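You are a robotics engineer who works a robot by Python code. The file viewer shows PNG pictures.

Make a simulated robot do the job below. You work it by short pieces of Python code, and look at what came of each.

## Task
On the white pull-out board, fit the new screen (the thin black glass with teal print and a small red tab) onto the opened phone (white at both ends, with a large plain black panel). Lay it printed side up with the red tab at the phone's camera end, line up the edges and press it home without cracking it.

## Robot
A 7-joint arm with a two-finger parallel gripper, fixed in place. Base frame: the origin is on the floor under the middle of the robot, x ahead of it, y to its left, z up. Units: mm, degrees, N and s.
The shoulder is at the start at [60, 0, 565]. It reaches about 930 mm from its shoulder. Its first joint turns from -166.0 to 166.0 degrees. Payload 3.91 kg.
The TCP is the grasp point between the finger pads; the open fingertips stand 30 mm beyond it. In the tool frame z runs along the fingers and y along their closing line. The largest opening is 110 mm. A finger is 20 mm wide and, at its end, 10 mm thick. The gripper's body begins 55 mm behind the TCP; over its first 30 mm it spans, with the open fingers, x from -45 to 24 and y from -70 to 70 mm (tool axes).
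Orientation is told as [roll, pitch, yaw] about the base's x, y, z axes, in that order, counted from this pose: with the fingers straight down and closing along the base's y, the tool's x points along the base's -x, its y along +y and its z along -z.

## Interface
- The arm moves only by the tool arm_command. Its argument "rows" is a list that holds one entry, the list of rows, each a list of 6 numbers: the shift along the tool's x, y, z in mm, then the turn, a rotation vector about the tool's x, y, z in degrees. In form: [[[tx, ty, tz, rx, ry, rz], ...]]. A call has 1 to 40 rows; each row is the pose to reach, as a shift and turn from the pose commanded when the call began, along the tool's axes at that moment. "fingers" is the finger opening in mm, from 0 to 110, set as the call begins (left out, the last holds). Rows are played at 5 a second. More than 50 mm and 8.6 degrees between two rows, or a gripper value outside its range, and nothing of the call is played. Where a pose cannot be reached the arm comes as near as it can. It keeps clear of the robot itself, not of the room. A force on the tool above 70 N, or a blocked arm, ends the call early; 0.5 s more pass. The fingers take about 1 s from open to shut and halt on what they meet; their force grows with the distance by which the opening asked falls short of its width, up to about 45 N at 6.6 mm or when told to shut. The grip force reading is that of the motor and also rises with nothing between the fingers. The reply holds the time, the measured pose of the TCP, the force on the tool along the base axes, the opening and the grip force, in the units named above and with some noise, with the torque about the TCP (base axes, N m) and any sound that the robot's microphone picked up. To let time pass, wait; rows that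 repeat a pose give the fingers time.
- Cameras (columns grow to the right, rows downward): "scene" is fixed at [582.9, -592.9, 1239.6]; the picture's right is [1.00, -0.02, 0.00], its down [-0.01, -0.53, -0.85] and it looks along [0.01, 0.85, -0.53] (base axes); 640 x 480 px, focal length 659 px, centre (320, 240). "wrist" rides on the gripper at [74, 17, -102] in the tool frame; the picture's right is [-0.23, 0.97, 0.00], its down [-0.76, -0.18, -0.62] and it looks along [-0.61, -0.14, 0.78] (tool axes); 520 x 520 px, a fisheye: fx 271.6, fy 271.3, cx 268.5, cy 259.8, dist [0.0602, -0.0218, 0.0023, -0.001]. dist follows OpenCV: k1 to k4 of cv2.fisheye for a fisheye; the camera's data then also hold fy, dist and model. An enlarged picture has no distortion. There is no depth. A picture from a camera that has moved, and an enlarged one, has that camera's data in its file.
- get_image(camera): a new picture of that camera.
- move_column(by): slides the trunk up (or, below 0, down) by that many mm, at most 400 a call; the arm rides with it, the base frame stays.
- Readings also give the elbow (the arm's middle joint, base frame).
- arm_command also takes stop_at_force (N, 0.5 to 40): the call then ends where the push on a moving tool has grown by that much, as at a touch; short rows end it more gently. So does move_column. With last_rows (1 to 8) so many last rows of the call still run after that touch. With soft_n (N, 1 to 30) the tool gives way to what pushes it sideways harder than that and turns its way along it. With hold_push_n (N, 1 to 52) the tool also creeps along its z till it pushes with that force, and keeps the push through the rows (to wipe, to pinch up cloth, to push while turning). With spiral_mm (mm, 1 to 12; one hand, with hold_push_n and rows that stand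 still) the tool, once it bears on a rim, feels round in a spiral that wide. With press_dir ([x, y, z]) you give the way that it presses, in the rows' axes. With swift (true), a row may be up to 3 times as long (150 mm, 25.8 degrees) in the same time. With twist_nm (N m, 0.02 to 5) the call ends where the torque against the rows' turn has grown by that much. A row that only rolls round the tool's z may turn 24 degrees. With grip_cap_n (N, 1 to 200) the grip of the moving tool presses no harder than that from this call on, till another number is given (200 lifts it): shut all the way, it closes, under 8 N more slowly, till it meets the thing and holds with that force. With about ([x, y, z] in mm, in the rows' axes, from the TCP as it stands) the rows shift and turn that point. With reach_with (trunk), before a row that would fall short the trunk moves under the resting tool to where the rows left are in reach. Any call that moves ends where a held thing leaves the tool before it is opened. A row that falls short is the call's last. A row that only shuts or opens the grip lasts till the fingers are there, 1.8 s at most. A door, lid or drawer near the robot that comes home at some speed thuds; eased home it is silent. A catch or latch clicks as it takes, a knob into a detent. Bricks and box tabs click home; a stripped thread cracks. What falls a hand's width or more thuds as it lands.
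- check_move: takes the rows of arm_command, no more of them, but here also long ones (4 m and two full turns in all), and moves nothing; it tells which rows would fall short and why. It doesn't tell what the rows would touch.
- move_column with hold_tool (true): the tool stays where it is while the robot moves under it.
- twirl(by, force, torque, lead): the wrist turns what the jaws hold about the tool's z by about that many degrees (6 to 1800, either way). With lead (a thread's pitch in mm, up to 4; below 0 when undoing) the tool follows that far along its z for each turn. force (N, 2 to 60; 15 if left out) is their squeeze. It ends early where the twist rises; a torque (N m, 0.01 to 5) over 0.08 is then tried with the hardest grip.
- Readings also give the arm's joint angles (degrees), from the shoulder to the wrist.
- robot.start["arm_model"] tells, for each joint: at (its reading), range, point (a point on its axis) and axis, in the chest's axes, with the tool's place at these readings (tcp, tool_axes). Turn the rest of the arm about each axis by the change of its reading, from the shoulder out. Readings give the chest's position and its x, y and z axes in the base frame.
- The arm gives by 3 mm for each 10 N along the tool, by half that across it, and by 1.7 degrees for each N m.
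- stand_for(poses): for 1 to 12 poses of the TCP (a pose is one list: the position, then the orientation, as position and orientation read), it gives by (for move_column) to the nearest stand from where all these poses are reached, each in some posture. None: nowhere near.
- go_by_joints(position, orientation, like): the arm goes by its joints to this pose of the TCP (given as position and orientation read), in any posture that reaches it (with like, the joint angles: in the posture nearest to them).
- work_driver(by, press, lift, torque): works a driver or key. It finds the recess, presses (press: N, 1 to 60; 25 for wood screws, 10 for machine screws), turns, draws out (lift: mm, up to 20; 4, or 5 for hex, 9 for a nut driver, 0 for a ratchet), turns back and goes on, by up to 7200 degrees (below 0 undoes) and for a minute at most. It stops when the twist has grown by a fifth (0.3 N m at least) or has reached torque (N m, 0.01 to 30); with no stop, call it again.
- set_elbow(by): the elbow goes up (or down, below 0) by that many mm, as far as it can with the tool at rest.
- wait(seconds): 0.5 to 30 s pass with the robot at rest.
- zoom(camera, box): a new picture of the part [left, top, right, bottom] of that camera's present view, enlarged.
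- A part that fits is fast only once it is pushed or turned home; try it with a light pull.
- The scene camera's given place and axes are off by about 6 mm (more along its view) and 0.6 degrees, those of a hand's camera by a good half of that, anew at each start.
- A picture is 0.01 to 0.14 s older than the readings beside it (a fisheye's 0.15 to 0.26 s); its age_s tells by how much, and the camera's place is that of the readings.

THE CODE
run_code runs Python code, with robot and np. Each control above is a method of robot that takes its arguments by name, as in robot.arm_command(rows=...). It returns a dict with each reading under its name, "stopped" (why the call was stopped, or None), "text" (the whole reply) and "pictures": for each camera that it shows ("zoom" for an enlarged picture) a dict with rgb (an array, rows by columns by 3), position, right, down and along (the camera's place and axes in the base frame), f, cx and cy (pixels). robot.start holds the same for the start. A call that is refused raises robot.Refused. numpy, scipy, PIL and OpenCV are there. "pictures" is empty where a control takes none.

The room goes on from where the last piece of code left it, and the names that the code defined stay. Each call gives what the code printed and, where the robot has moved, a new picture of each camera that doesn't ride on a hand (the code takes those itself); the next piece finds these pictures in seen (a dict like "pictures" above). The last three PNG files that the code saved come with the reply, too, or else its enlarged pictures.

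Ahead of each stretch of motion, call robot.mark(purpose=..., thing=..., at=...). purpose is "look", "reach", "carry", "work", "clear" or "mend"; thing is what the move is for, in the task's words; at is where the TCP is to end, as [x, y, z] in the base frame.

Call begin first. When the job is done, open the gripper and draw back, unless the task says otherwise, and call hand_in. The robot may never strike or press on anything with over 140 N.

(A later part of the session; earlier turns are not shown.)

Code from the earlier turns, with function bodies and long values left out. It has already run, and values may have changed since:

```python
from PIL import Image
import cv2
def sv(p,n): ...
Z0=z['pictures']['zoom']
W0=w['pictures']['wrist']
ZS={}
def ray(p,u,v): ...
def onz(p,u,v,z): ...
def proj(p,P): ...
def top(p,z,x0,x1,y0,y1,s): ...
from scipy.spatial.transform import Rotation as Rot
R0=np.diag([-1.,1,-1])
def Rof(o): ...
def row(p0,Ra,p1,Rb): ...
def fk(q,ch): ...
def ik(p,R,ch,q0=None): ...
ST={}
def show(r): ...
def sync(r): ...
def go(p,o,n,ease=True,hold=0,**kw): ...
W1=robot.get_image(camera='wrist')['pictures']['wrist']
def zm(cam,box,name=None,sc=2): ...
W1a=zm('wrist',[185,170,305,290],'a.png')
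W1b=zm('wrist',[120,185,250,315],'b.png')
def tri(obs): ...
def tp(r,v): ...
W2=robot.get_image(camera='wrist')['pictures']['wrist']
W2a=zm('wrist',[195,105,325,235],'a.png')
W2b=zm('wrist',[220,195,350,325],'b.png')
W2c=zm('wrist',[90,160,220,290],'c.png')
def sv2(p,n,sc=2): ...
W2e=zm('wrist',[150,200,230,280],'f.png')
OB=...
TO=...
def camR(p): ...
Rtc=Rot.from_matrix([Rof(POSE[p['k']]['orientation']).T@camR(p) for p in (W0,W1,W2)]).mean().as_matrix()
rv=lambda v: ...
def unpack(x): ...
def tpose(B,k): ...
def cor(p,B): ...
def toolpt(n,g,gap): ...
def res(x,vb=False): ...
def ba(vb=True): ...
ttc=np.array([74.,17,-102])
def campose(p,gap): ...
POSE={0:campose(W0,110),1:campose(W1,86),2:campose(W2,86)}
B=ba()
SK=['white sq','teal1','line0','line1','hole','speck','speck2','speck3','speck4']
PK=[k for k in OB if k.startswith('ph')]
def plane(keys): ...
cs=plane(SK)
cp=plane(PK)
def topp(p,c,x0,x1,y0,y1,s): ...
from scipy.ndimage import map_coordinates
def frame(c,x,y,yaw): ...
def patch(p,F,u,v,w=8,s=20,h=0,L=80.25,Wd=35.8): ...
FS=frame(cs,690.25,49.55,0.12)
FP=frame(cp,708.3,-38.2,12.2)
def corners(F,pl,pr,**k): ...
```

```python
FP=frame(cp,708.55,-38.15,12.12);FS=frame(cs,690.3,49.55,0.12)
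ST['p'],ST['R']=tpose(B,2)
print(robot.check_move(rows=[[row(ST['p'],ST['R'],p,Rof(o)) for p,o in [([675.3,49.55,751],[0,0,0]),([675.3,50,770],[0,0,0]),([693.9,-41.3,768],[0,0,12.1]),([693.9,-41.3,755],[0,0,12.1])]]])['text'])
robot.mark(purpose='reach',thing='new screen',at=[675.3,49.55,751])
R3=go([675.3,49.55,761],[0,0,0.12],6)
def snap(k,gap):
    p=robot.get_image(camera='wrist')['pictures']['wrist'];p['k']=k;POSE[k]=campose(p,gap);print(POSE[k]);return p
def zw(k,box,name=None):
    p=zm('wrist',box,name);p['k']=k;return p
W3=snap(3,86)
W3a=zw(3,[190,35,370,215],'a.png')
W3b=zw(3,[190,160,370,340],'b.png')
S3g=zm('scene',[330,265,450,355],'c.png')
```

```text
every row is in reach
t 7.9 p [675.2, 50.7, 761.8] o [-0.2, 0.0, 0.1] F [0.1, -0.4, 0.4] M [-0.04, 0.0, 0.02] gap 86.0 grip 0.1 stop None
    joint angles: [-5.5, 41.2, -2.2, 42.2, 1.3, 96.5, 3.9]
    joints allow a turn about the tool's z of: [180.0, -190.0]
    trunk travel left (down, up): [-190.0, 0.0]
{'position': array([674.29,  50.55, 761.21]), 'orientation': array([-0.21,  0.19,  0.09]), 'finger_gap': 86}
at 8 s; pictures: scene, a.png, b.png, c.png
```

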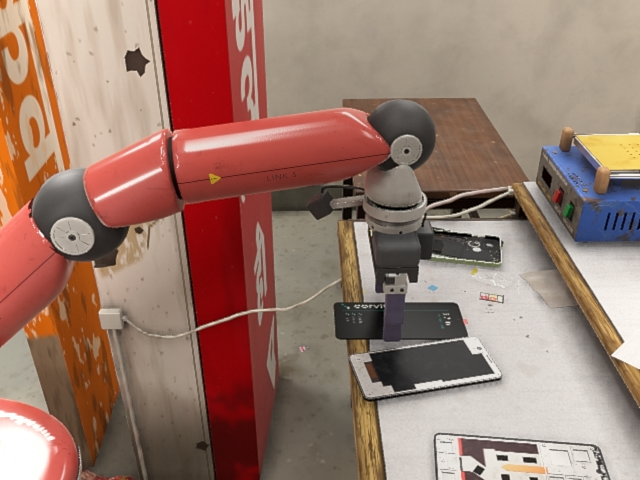

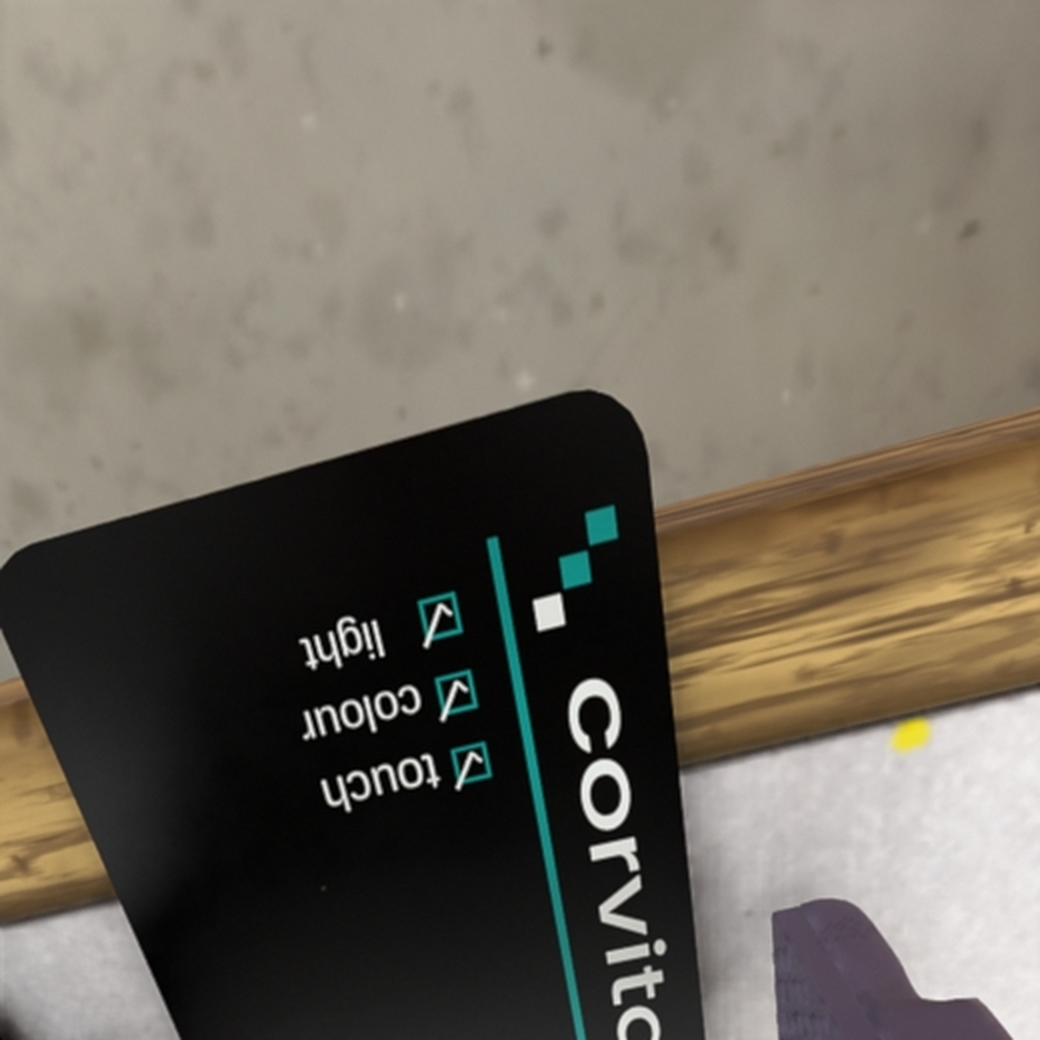

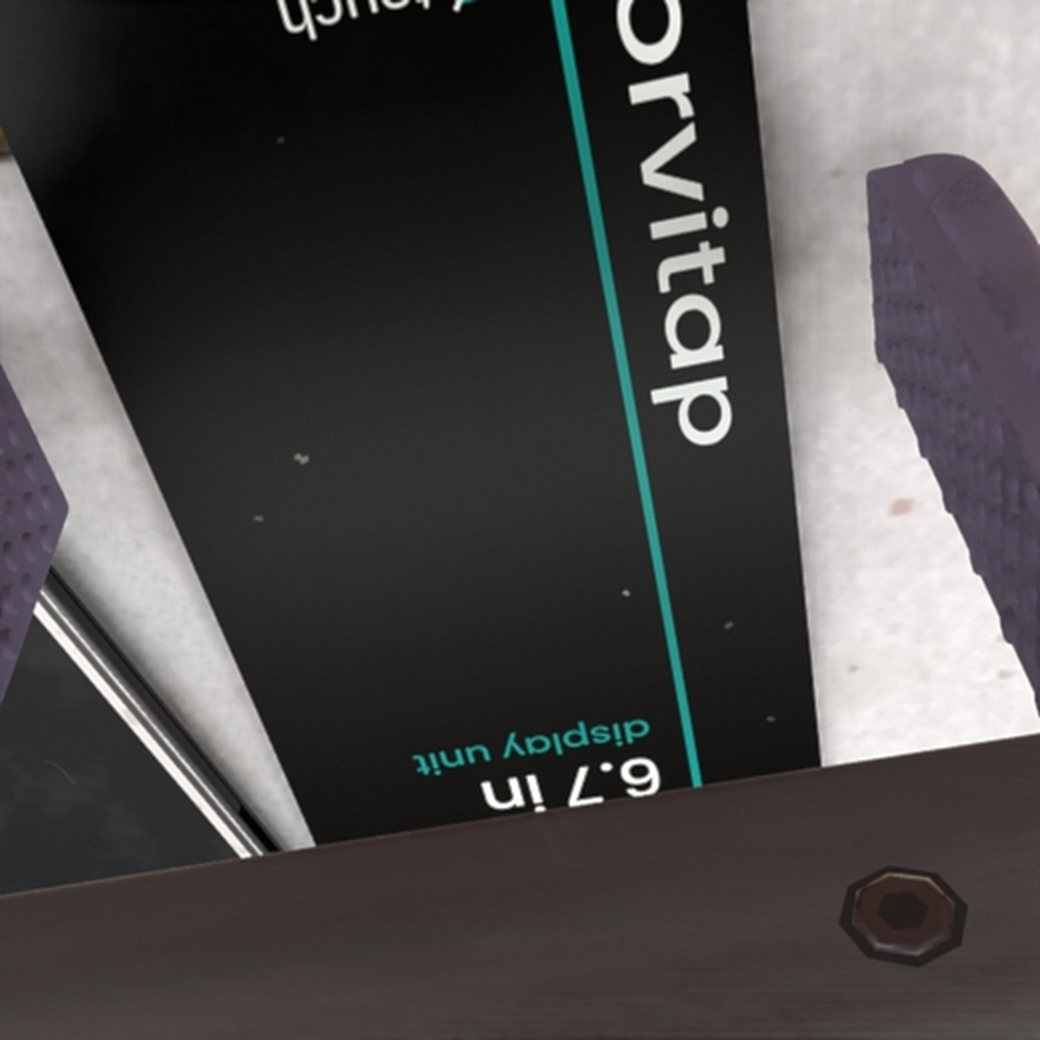

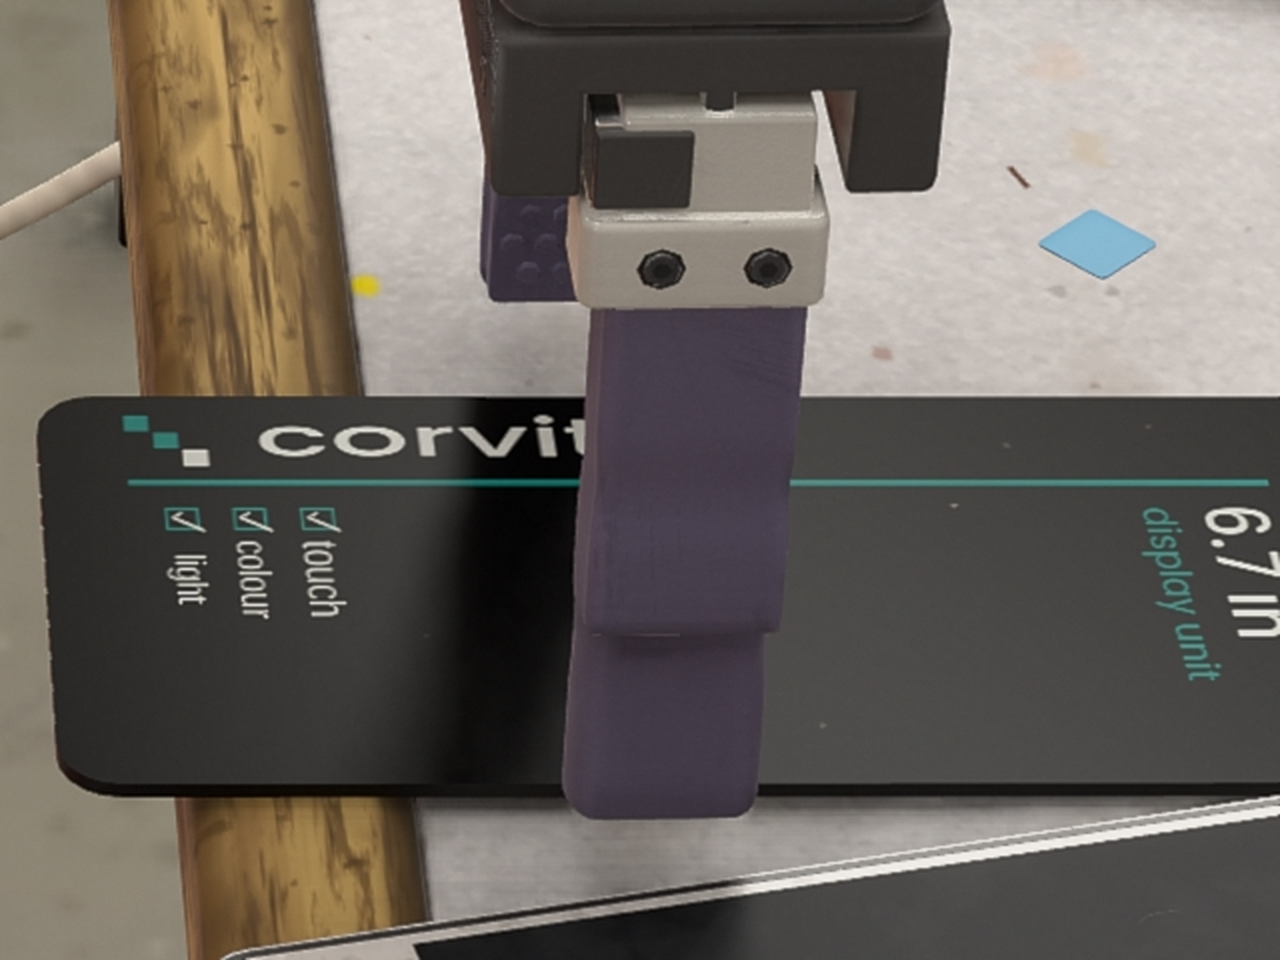

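```python
def loc(F,P): return (np.asarray(P)-F[0])@F[1]
SL={k:loc(FS,B['X'][k]) for k in SK};PL={k:loc(FP,B['X'][k]) for k in PK}
for k,o in {'white sq':[(W3a,549,612.5)],'teal1':[(W3a,601.5,525)],'line0':[(W3a,492,538)],'speck3':[(W3a,323.5,888),(W3b,281,140)],'yellow':[(W3a,911,735)],'speck':[(W3b,301,458)],'speck4':[(W3b,626,593)],'pink':[(W3b,902,507)]}.items():OB[k]+=o
TO+=[(S3g,3,'s1',661.5,269.5),(S3g,3,'s2',768,268.5),(S3g,3,'Rn',490,301)]
B=ba()
def refit(L):
    A=np.array(list(L.values()));Y=np.array([B['X'][k] for k in L]);a=A-A.mean(0);y=Y-Y.mean(0)
    R=Rot.align_vectors(y,a)[0].as_matrix();s=np.sqrt((y**2).sum()/(a**2).sum());t=Y.mean(0)-s*R@A.mean(0)
    print('centre',t,'rpy',Rot.from_matrix(R).as_euler('xyz',degrees=True),'scale',round(s,4));return t,R
FS=refit(SL);FP=refit(PL)
t,R=tpose(B,3);print(t,Rot.from_matrix(R@R0.T).as_euler('xyz',degrees=True))
```

```text
white sq [628.14  73.16 724.18] 0.3
teal1 [621.28  79.94 724.29] 0.4
line0 [619.88  68.47 724.26] 0.6
line1 [755.52  68.74 722.02] 0.1
hole [764.07  49.92 721.81] 0.5
speck [689.3   31.07 723.19] 0.3
speck2 [765.56  75.21 721.76] 0.6
speck3 [652.72  39.81 723.81] 0.3
speck4 [717.39  64.27 722.62] 0.3
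yellow [651.53 113.68 719.65] 0.4
pink [713.84  98.28 719.7 ] 0.6
ph cam [776.19  -8.92 725.79] 1.1
ph dot1 [774.8    7.1  725.81] 0.6
ph dot2 [787.57 -52.33 725.69] 0.5
ph dot3 [642.09 -82.63 727.81] 0.9
ph dot4 [769.6   -9.36 725.95] 1.1
ph dot5 [769.   -13.55 725.92] 0.4
ph c1 [646.48 -17.54 727.66] 0.6
ph c2 [658.01 -71.01 727.52] 0.7
ph c3 [669.09 -79.8  727.4 ] 0.9
ph c4 [639.58 -32.28 727.78] 1.4
ph c5 [760.56   6.96 726.1 ] 1.4
stain [811.47  81.02 719.74] 0.3
2 Ln [ 1.34 -2.96]
2 Lf [-1.01  3.56]
2 Rn [0.55 1.44]
2 Rf [-0.2  -1.48]
0 Rn [0.69 0.14]
0 Rf [-3.62 -0.32]
1 Rf [0.27 0.33]
2 Rn [ 1.38 -0.15]
0 s1 [-0.05  0.02]
0 s2 [0.08 0.23]
1 s1 [-0.13 -0.05]
1 s2 [ 0.04 -0.14]
2 s1 [-0.18  0.07]
2 s2 [-0.14 -0.26]
3 s1 [0.22 0.16]
3 s2 [-0.08  0.12]
3 Rn [2.07 1.85]
cost 21.805645557719114 [-2.77  3.62  1.36  0.48  0.05  0.08] [-1.98  0.73  1.65  0.09  0.09 -0.16] [  9.77   0.59  -0.07   5.47  15.7  -48.39] {0: array([ 0.09,  0.05,  0.08, -0.01, -0.  , -0.01]), 1: array([-0.18,  0.11, -0.32,  0.09,  0.01,  0.06]), 2: array([-0.42, -0.07,  0.05, -0.02,  0.04,  0.01]), 3: array([ 0.64, -0.09,  0.16, -0.05, -0.  , -0.  ])}
centre [689.73  49.69 723.14] rpy [-0.1   0.99  0.13] scale 0.9987
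centre [707.95 -37.86 726.82] rpy [ 0.14  0.81 12.12] scale 0.9986
[674.93  50.46 761.38] [-0.26  0.19  0.09]
at 8 s; pictures: none, as the robot has not moved
```

```python
ST['p'],ST['R']=tpose(B,3)
robot.mark(purpose='reach',thing='new screen',at=[675.3,49.7,750.6])
R4=go([675.3,49.7,750.6],[-0.05,0.3,0.13],5,fingers=81,stop_at_force=4,grip_cap_n=12)
W4=snap(4,R4['finger_gap'])
W4a=zw(4,[190,35,370,215],'a.png')
W4b=zw(4,[180,150,370,340],'b.png')
S4g=zm('scene',[330,275,450,365],'c.png')
```

```text
t 9.3 p [675.9, 50.0, 750.6] o [0.3, 0.4, 0.1] F [0.3, -0.1, -0.2] M [0.01, 0.01, 0.0] gap 80.0 grip 0.0 stop None
    joint angles: [-5.3, 40.9, -2.0, 44.7, 1.6, 94.5, 3.8]
    joints allow a turn about the tool's z of: [180.0, -190.0]
    trunk travel left (down, up): [-190.0, 0.0]
{'position': array([676.26,  50.5 , 749.75]), 'orientation': array([0.15, 0.32, 0.11]), 'finger_gap': 80.0}
at 9 s; pictures: scene, a.png, b.png, c.png
```

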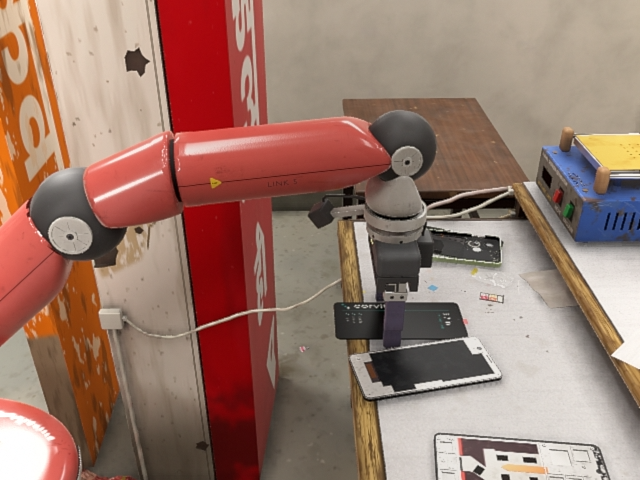

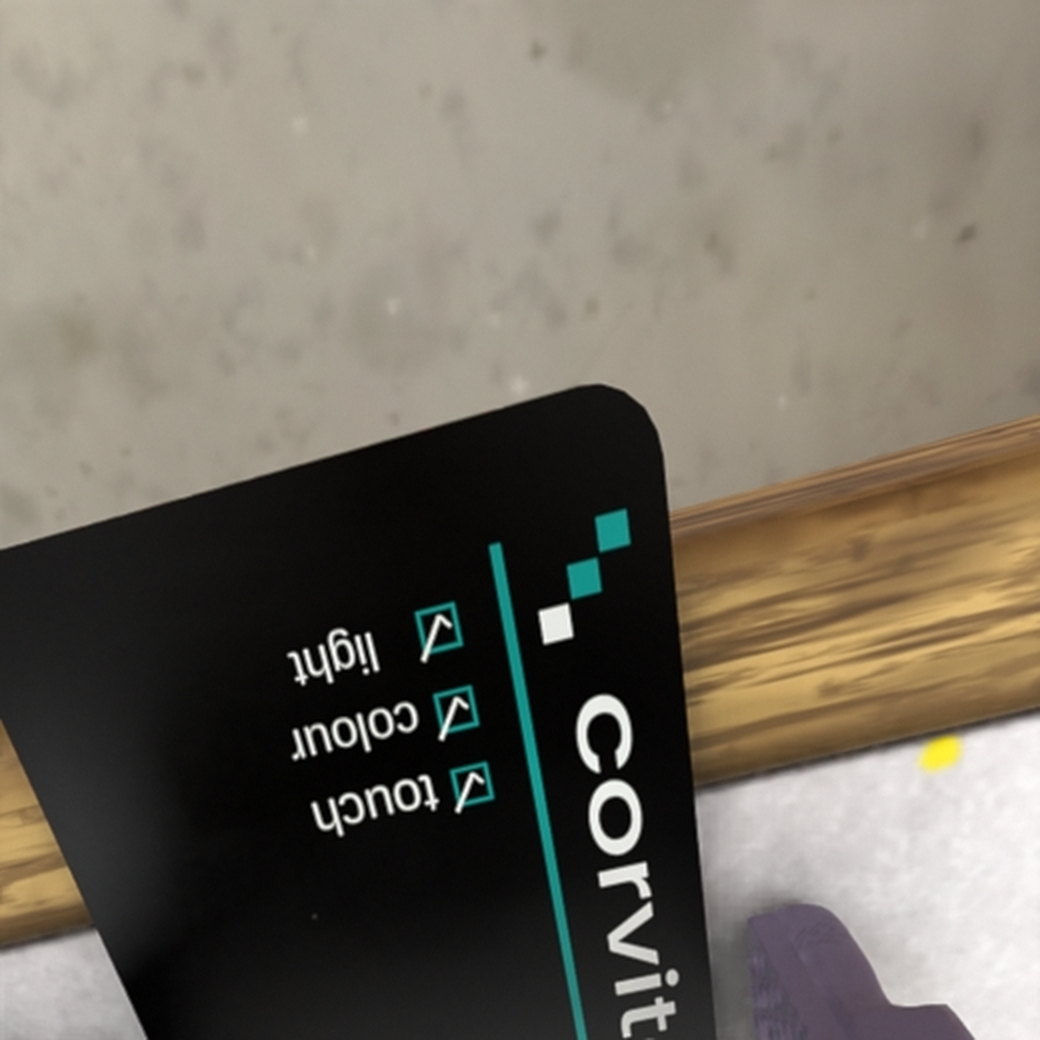

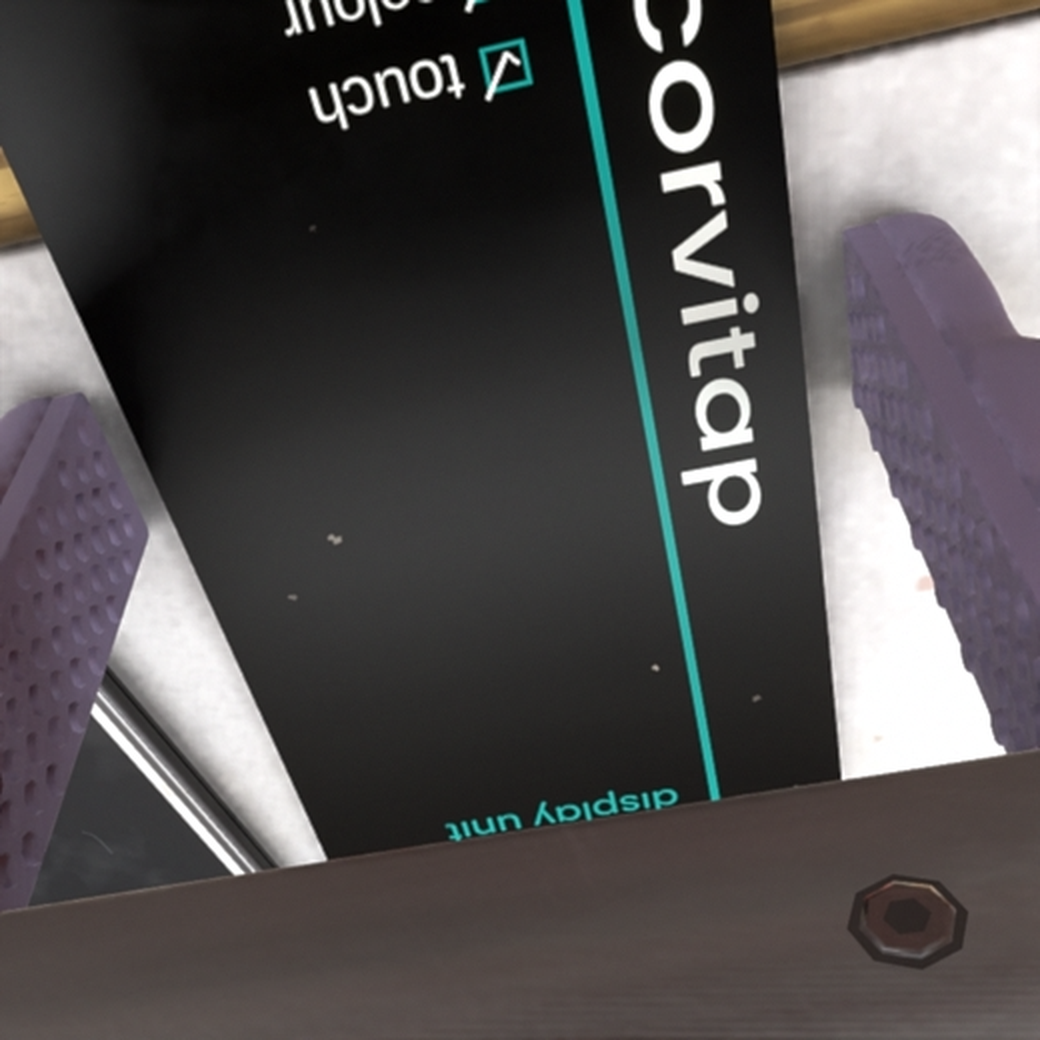

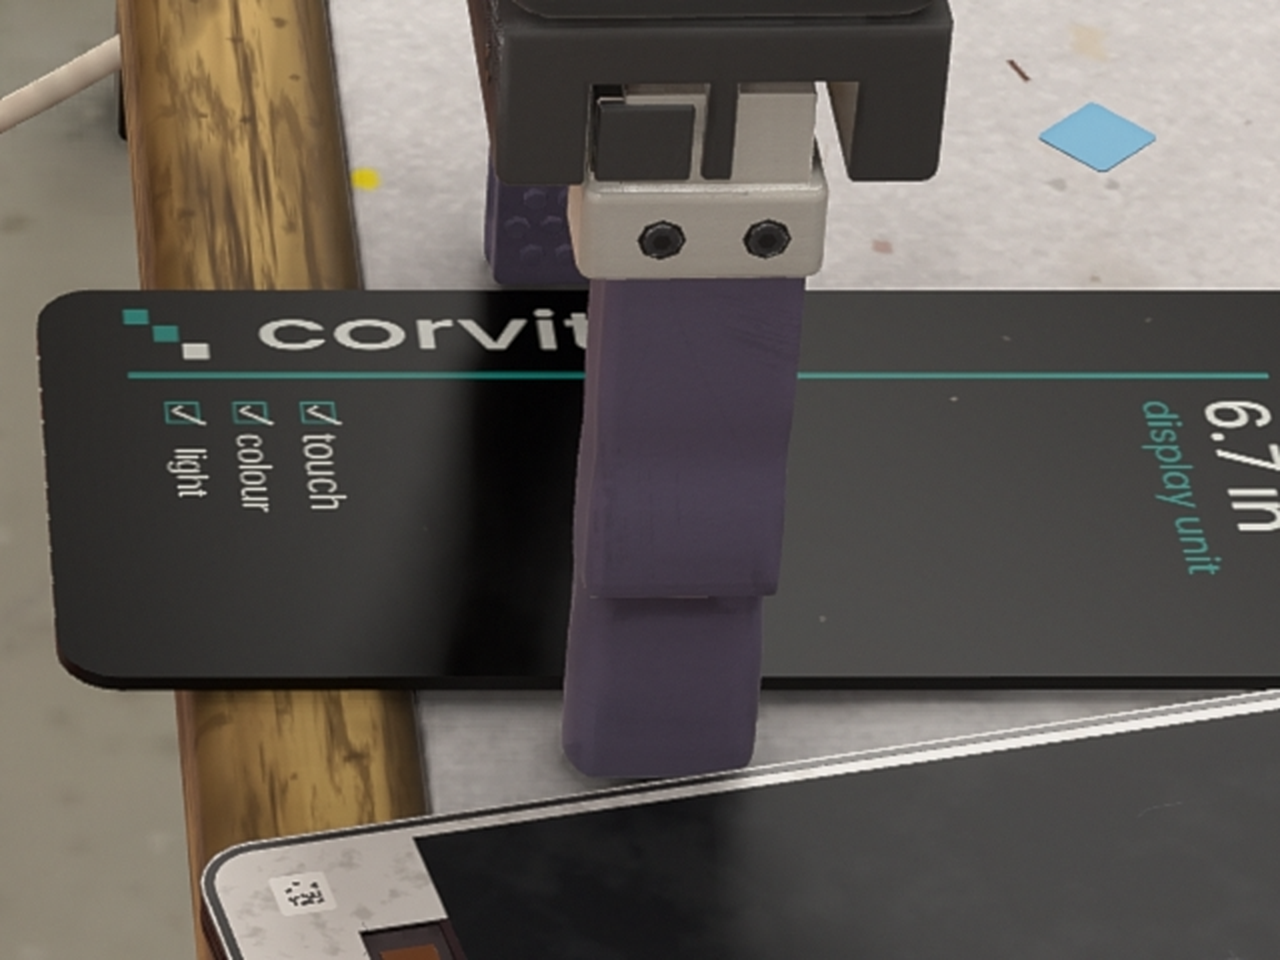

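```python
for k,o in {'white sq':[(W4a,556,623.5)],'teal1':[(W4a,613,530)],'line0':[(W4a,495,544)],'speck3':[(W4a,315,916.5),(W4b,313,228)],'yellow':[(W4a,940,753)],'speck':[(W4b,334.5,539)],'speck4':[(W4b,655.5,667.5)]}.items():OB[k]+=o
TO+=[(S4g,4,'s1',662,240.5),(S4g,4,'s2',767,239.5),(S4g,4,'Rn',495,283),(W4b,4,'Ln',82,391),(W4b,4,'Lf',151,533),(W4b,4,'Rn',843,230)]
def res(x,vb=False):
    B=unpack(x);out=[];C={}
    def cc(p):
        if id(p) not in C:C[id(p)]=cor(p,B)
        return C[id(p)]
    for k,o in OB.items():
        e=np.array([proj(cc(p),B['X'][k])*2-[u,v] for p,u,v in o]);out+=list(e.ravel()/(2 if k in('stain','yellow') else .7))
        if vb:print(k,B['X'][k],np.abs(e).max().round(1))
    for p,k,n,u,v in TO:
        t,R=tpose(B,k);e=proj(cc(p),t+R@toolpt(n,B['g'],POSE[k]['finger_gap']))*2-[u,v];out+=list(e/(.7 if n[0]=='s' else 2.5))
        if vb:print(k,n,e)
    out+=list(B['s']/[5,5,9,.5,.5,.5])+list(B['w']/[3,3,3,.35,.35,.35])+list((B['g']-[9.6,.3,0,5,15,-45])/[.5,.4,.3,3,10,10])
    for k in B['P']:out+=list(B['P'][k]/[.6,.6,.6,.08,.08,.08])
    return np.array(out)
B=ba();FS=refit(SL);FP=refit(PL)
def eul(R): return Rot.from_matrix(R@R0.T).as_euler('xyz',degrees=True)
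for k in (2,3,4):
    t,R=tpose(B,k);print(t,eul(R))
print([loc(FS,t+R@np.array(v)) for v in ([10,40,30],[-10,40,30],[10,-40,30],[-10,-40,30])])
```

```text
white sq [628.33  73.27 723.83] 0.2
teal1 [621.47  80.06 723.94] 0.4
line0 [620.07  68.58 723.9 ] 0.6
line1 [755.79  68.75 721.76] 0.1
hole [764.35  49.9  721.55] 0.4
speck [689.54  31.08 722.86] 0.4
speck2 [765.84  75.21 721.51] 0.6
speck3 [652.93  39.87 723.44] 0.4
speck4 [717.64  64.29 722.33] 0.4
yellow [651.75 113.77 719.37] 1.1
pink [714.08  98.34 719.43] 0.6
ph cam [776.46  -9.05 725.52] 1.0
ph dot1 [775.07   7.   725.53] 0.6
ph dot2 [787.82 -52.54 725.4 ] 0.7
ph dot3 [642.25 -82.85 727.44] 0.8
ph dot4 [769.87  -9.47 725.65] 1.2
ph dot5 [769.26 -13.67 725.63] 0.3
ph c1 [646.67 -17.61 727.29] 0.5
ph c2 [658.19 -71.2  727.16] 0.8
ph c3 [669.27 -80.02 727.05] 1.0
ph c4 [639.75 -32.38 727.4 ] 1.4
ph c5 [760.84   6.88 725.8 ] 1.5
stain [811.77  81.   719.54] 0.5
2 Ln [ 0.87 -2.79]
2 Lf [-1.19  3.56]
2 Rn [0.12 0.75]
2 Rf [-0.36 -2.12]
0 Rn [ 0.89 -0.2 ]
0 Rf [-3.42 -0.65]
1 Rf [-0.17 -0.4 ]
2 Rn [ 0.95 -0.91]
0 s1 [-0.01 -0.06]
0 s2 [0.12 0.17]
1 s1 [-0.12  0.04]
1 s2 [ 0.02 -0.05]
2 s1 [-0.14  0.17]
2 s2 [-0.12 -0.12]
3 s1 [0.26 0.19]
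3 s2 [-0.05  0.19]
3 Rn [1.76 2.05]
4 s1 [ 0.05 -0.28]
4 s2 [ 0.1  -0.18]
4 Rn [ 1.59 -1.97]
4 Ln [ 1.53 -1.44]
4 Lf [-0.56 -0.05]
4 Rn [-0.99 -0.71]
cost 35.93890719633886 [-2.79  4.91  0.81  0.55  0.06  0.07] [-1.94  0.87  1.57  0.08  0.04 -0.14] [  9.77   0.63  -0.04   5.48  16.03 -48.24] {0: array([ 0.07,  0.06,  0.19, -0.01, -0.01, -0.02]), 1: array([-0.14,  0.36, -0.5 ,  0.07, -0.  ,  0.05]), 2: array([-0.27,  0.03, -0.12, -0.04,  0.05,  0.01]), 3: array([ 0.83, -0.  , -0.07, -0.13,  0.01, -0.01]), 4: array([-0.33, -0.42,  0.56,  0.08, -0.03, -0.  ])}
centre [689.95  49.73 722.81] rpy [-0.06  0.95  0.08] scale 0.9993
centre [708.16 -38.   726.49] rpy [ 0.13  0.77 12.11] scale 0.9995
[649.26  49.68 805.94] [ 0.38 -0.01  0.1 ]
[675.12  50.55 761.15] [-0.33  0.2   0.08]
[675.93  50.08 750.31] [0.23 0.29 0.1 ]
[array([-24.14,  40.49,  -2.65]), array([-4.14, 40.49, -2.42]), array([-24.11, -39.51,  -3.05]), array([ -4.11, -39.5 ,  -2.82])]
at 9 s; pictures: none, as the robot has not moved
```

```python
ST['p'],ST['R']=tpose(B,4)
r=robot.arm_command(rows=[[[0]*6]*3],fingers=62,grip_cap_n=12);show(r)
W5=snap(5,r['finger_gap'])
W5b=zw(5,[180,150,370,340],'b.png')
S5g=zm('scene',[330,275,490,395],'c.png')
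```

```text
t 11.0 p [674.5, 50.7, 750.4] o [0.0, 0.1, 0.2] F [0.3, 0.9, 2.7] M [-0.01, 0.01, 0.03] gap 71.0 grip 11.4 stop None
    mean force: [-0.15, 0.1, 1.01]
    joint angles: [-5.5, 40.7, -2.1, 44.9, 1.5, 94.3, 3.8]
    joints allow a turn about the tool's z of: [180.0, -190.0]
    trunk travel left (down, up): [-190.0, 0.0]
{'position': array([676.03,  51.85, 750.98]), 'orientation': array([-0.08,  0.19,  0.23]), 'finger_gap': 71.0}
at 11 s; pictures: scene, b.png, c.png
```

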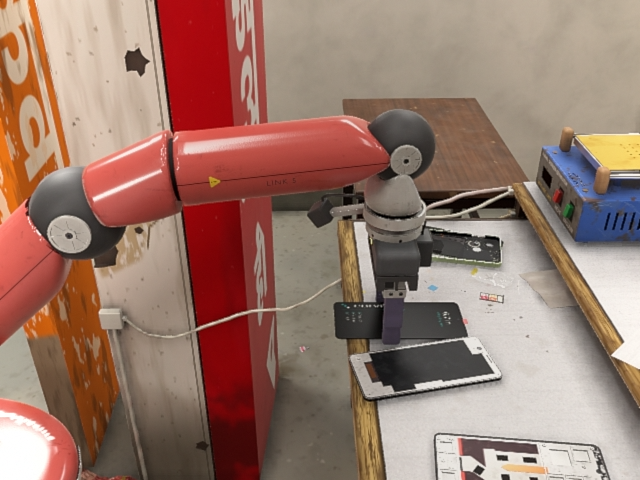

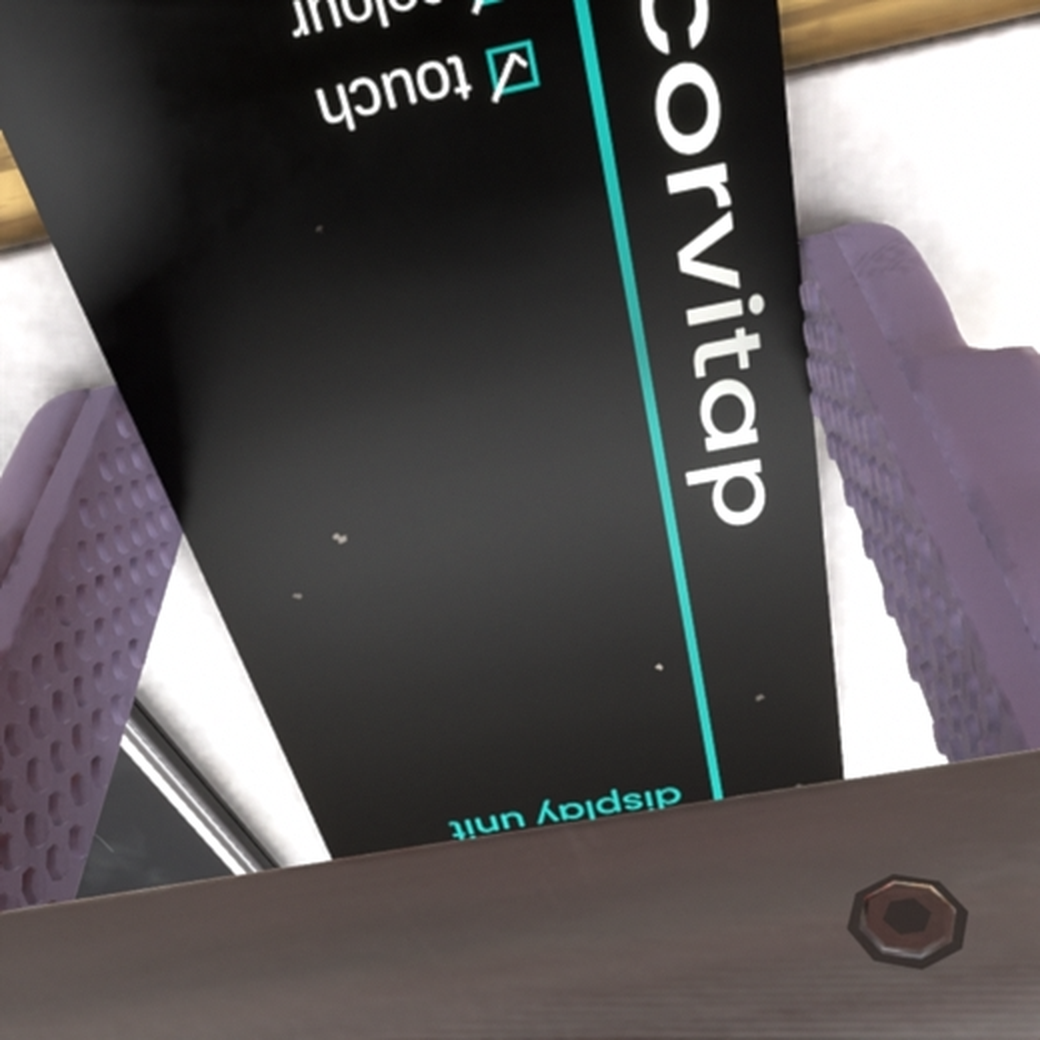

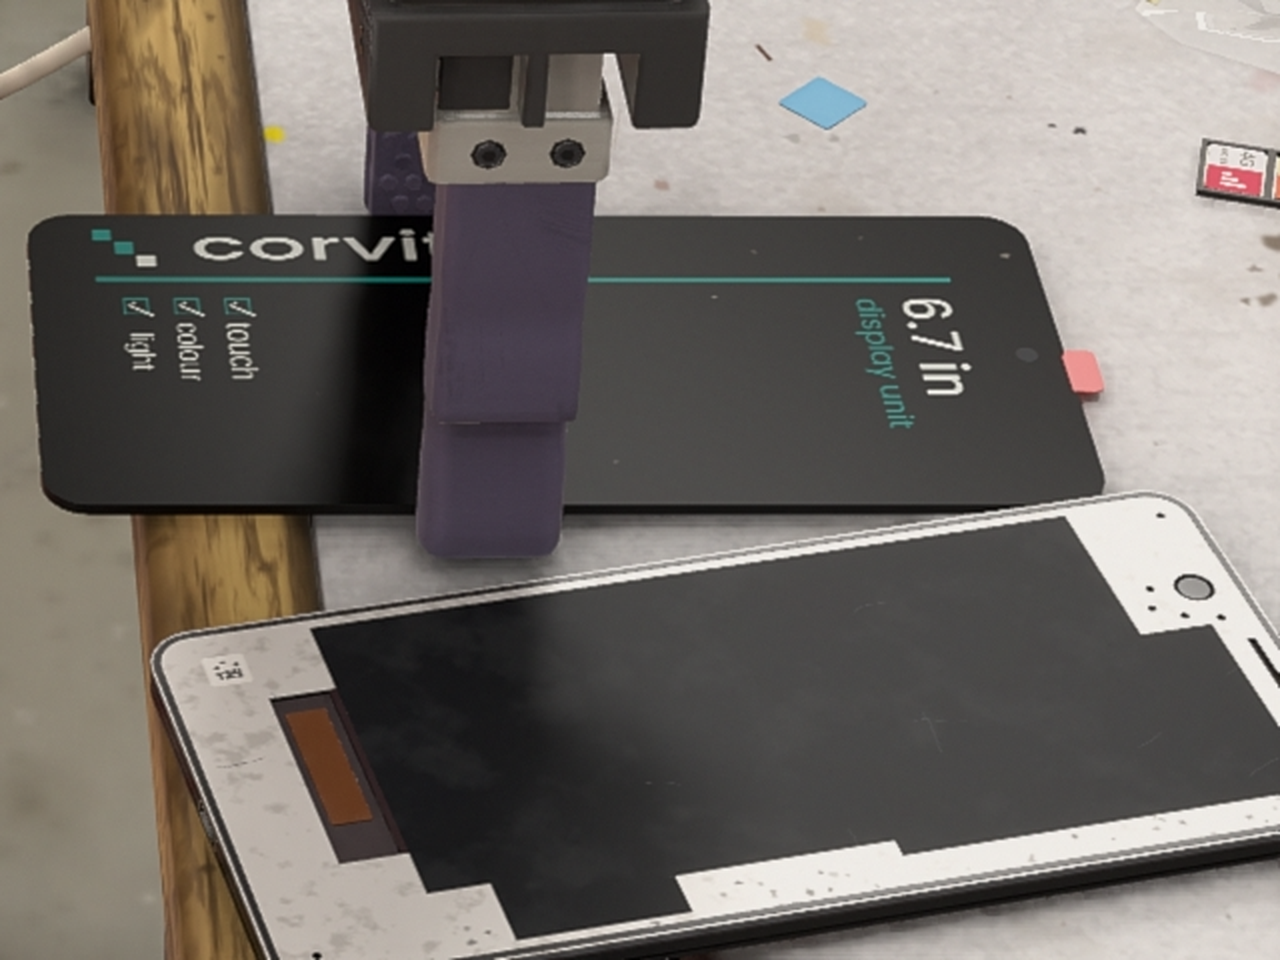

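```python
robot.mark(purpose='carry',thing='new screen',at=[694.4,-41,756])
R6=go([675.9,50.5,767],[0.1,0.2,0.1],5)
W6=snap(6,R6['finger_gap'])
W6a=zw(6,[190,35,370,215],'a.png')
W6b=zw(6,[180,150,370,340],'b.png')
S6g=zm('scene',[325,265,485,385],'c.png')
```

```text
t 12.3 p [676.3, 52.4, 766.2] o [0.0, 0.0, 0.2] F [0.1, 0.2, -0.1] M [0.06, 0.02, -0.01] gap 72.1 grip 0.1 stop None
    joint angles: [-5.4, 41.9, -2.1, 40.0, 1.4, 97.9, 3.9]
    joints allow a turn about the tool's z of: [180.0, -190.0]
    trunk travel left (down, up): [-190.0, 0.0]
{'position': array([676.24,  49.53, 766.99]), 'orientation': array([-0.08,  0.1 ,  0.06]), 'finger_gap': 72.1}
at 13 s; pictures: scene, a.png, b.png, c.png
```

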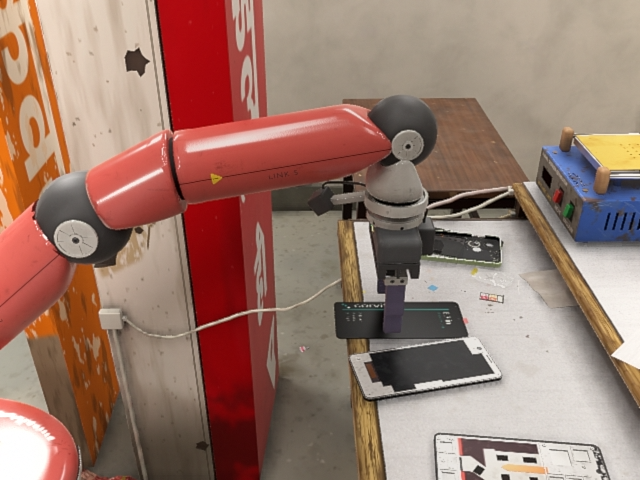

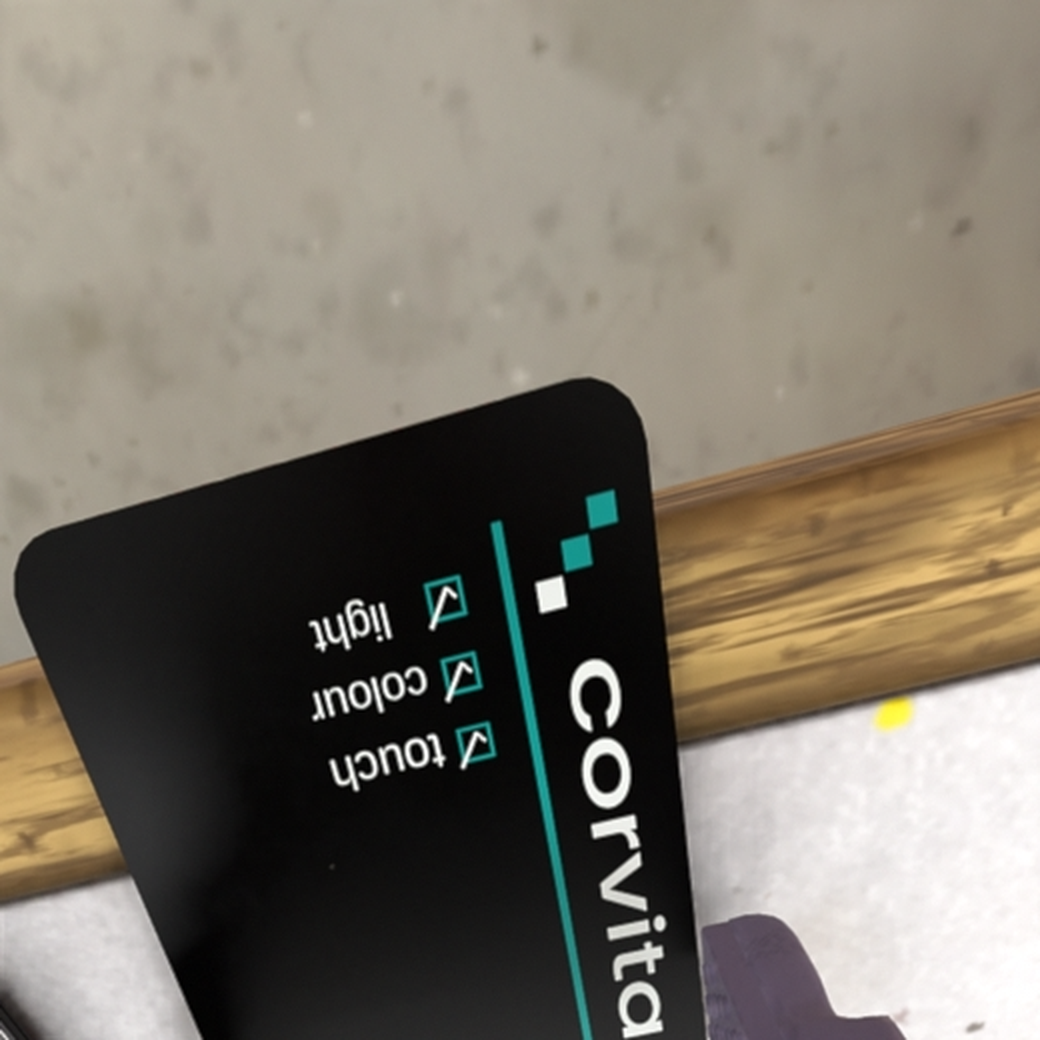

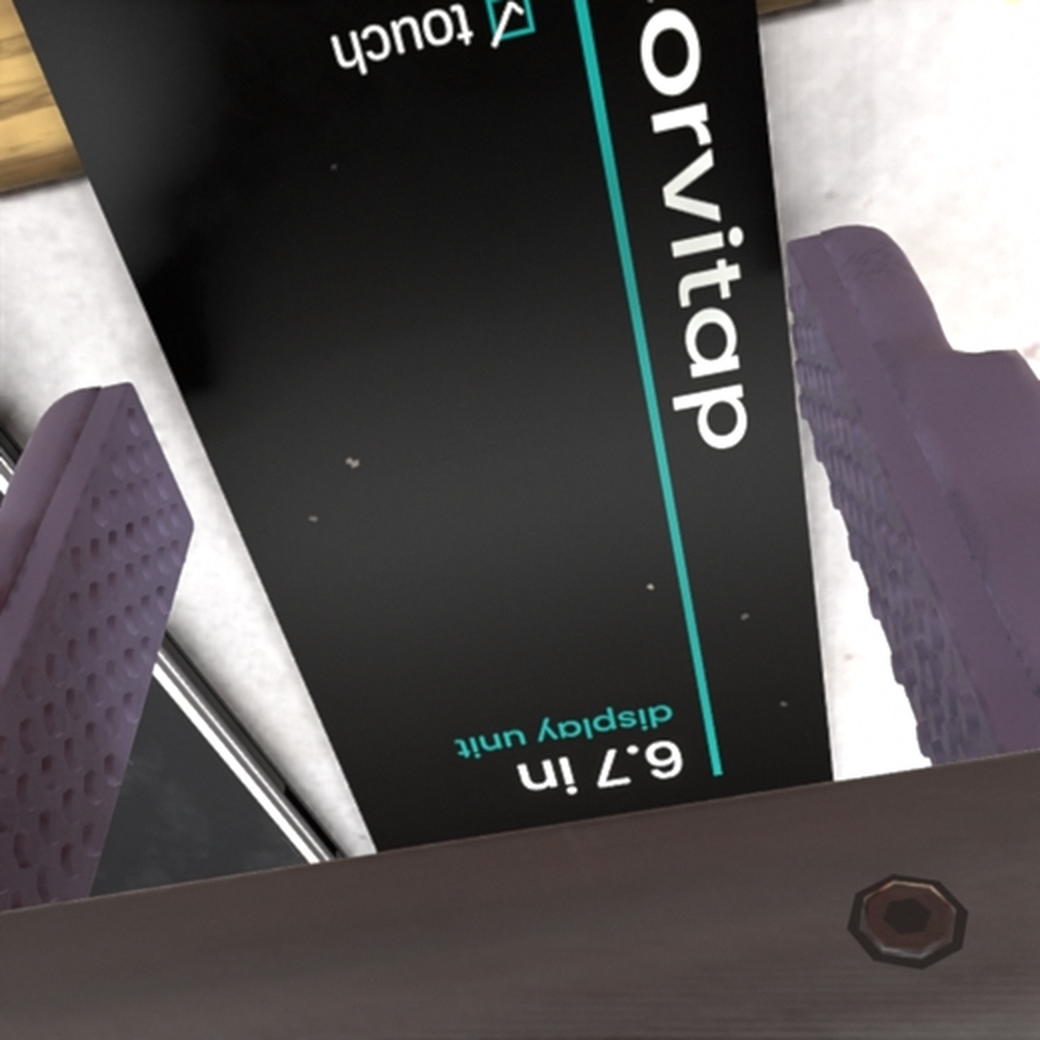

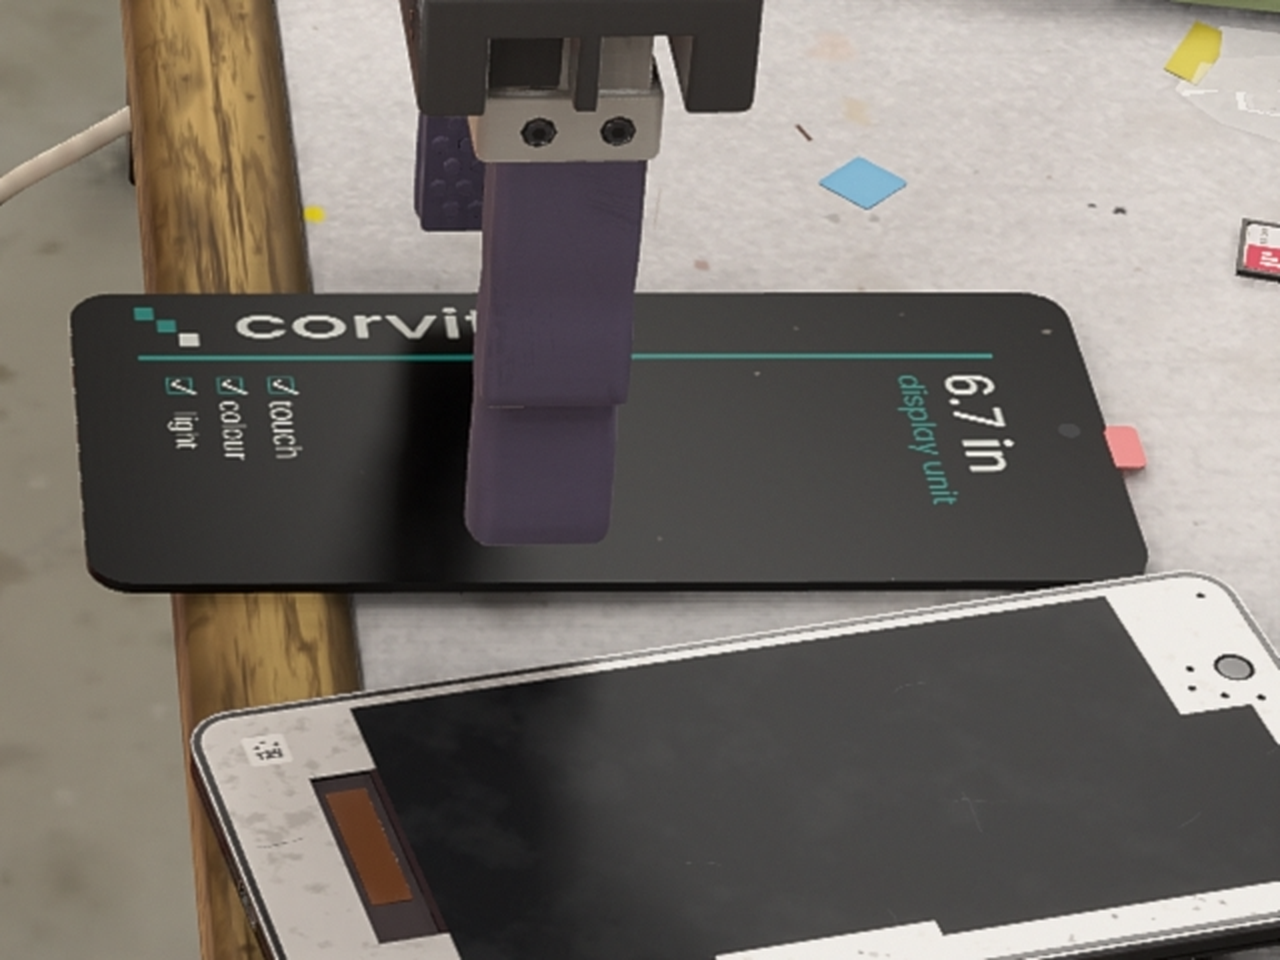

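```python
print(R6['text'])
W6c=zw(6,[180,150,370,340],'a.png')
def gap_from(p,u,v,side):
    q=cor(p,B);t,R=tpose(B,p['k']);d=R.T@ray(q,u/2,v/2);o=R.T@(q['position']-t);P=o+d*(30+B['g'][2]-o[2])/d[2];return P
print(gap_from(W6b,132,381,0),gap_from(W6b,787,244,0),gap_from(W4b,82,391,0),gap_from(W4b,843,230,0))
for k,(u,v) in {'white sq':(189.5,340),'line0':(138.5,357.5),'line1':(992,355.5),'hole':(1069.5,431)}.items():
    print(k,onz(cor(S6g,B),u/2,v/2,B['X'][k][2])-B['X'][k])
for k,(u,v) in {'ph dot1':(1200.5,595.5),'ph c1':(351,709)}.items():
    print(k,onz(cor(S6g,B),u/2,v/2,B['X'][k][2])-B['X'][k])
```

```text
time_s: 12.3
position: [676.3, 52.4, 766.2]
orientation: [0.0, 0.0, 0.2]
contact_force: [0.1, 0.2, -0.1]
moment: [0.06, 0.02, -0.01]
finger_gap: 72.1
grip_force: 0.1
joint angles: [-5.4, 41.9, -2.1, 40.0, 1.4, 97.9, 3.9]
elbow: [335.3, 23.3, 889.9]
joints allow a turn about the tool's z of: [180.0, -190.0]
trunk travel left (down, up): [-190.0, 0.0]
chest position: [2.1, 0.3, 634.5]
chest axes: [[1.0, 0.0, -0.0032], [0.0, 1.0, -0.0014], [0.0032, 0.0014, 1.0]]
[  9.58 -35.12  29.96] [ 9.44 35.13 29.96] [  9.64 -40.87  29.96] [ 9.68 40.73 29.96]
white sq [0.47 0.91 0.  ]
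line0 [0.41 1.13 0.  ]
line1 [0.44 1.65 0.  ]
hole [0.47 1.4  0.  ]
ph dot1 [-0.   -0.01  0.  ]
ph c1 [ 0.16 -0.08  0.  ]
at 13 s; pictures: a.png
```

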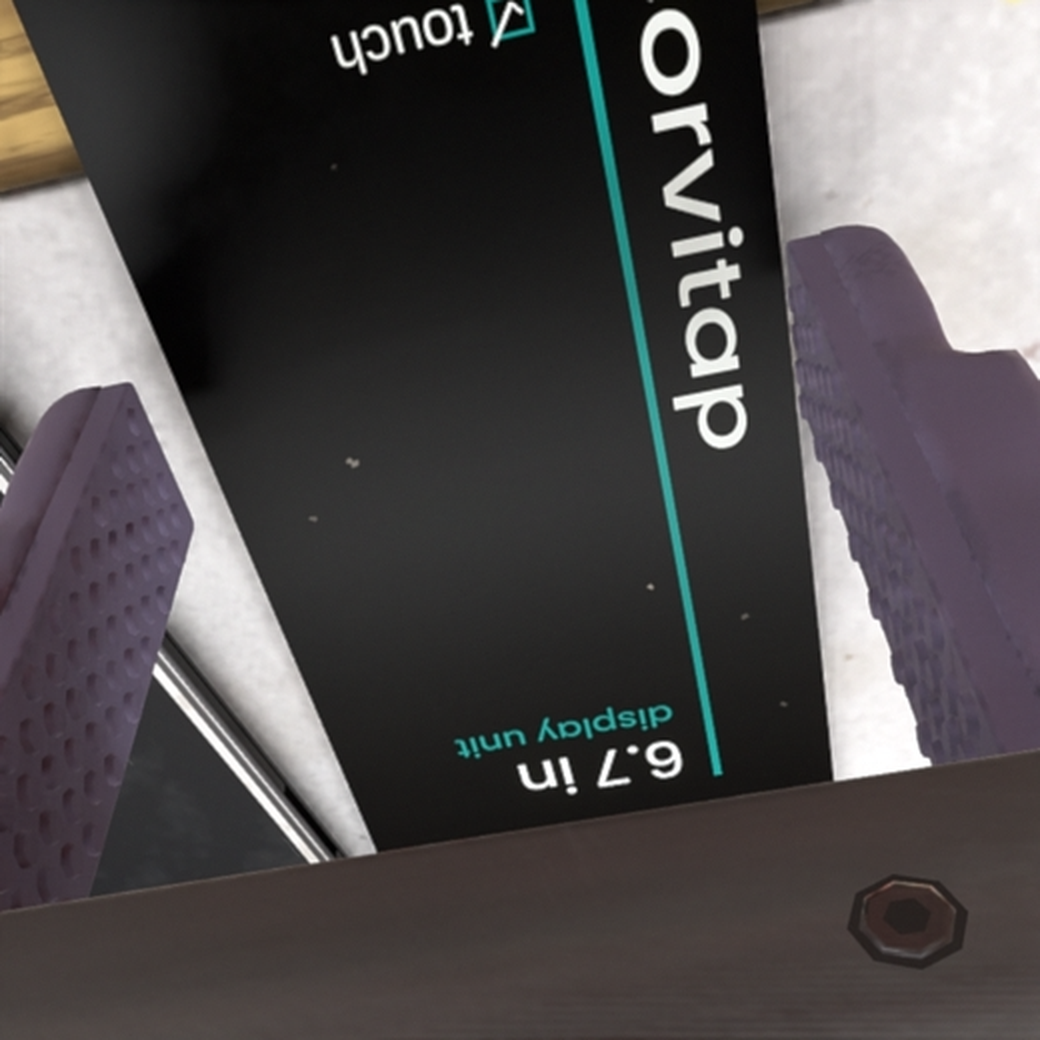

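```python
robot.mark(purpose='mend',thing='new screen',at=[676.3,50.5,750.3])
R7=go([676.3,50.5,750.3],[0.1,0.4,0.2],6,fingers=79,stop_at_force=4,grip_cap_n=200)
W7=snap(7,R7['finger_gap'])
W7a=zw(7,[190,35,370,215],'a.png')
W7b=zw(7,[180,150,370,340],'b.png')
S7g=zm('scene',[330,275,450,365],'c.png')
```

```text
t 14.2 p [676.2, 51.2, 751.3] o [-0.1, 0.2, 0.3] F [0.0, -0.5, 1.3] M [-0.02, 0.0, -0.04] gap 78.6 grip 0.1 stop None
    joint angles: [-5.5, 40.9, -2.1, 44.6, 1.4, 94.5, 3.9]
    joints allow a turn about the tool's z of: [180.0, -190.0]
    trunk travel left (down, up): [-190.0, 0.0]
{'position': array([676.47,  50.09, 751.69]), 'orientation': array([-0.1 ,  0.26,  0.13]), 'finger_gap': 78.6}
at 14 s; pictures: scene, a.png, b.png, c.png
```

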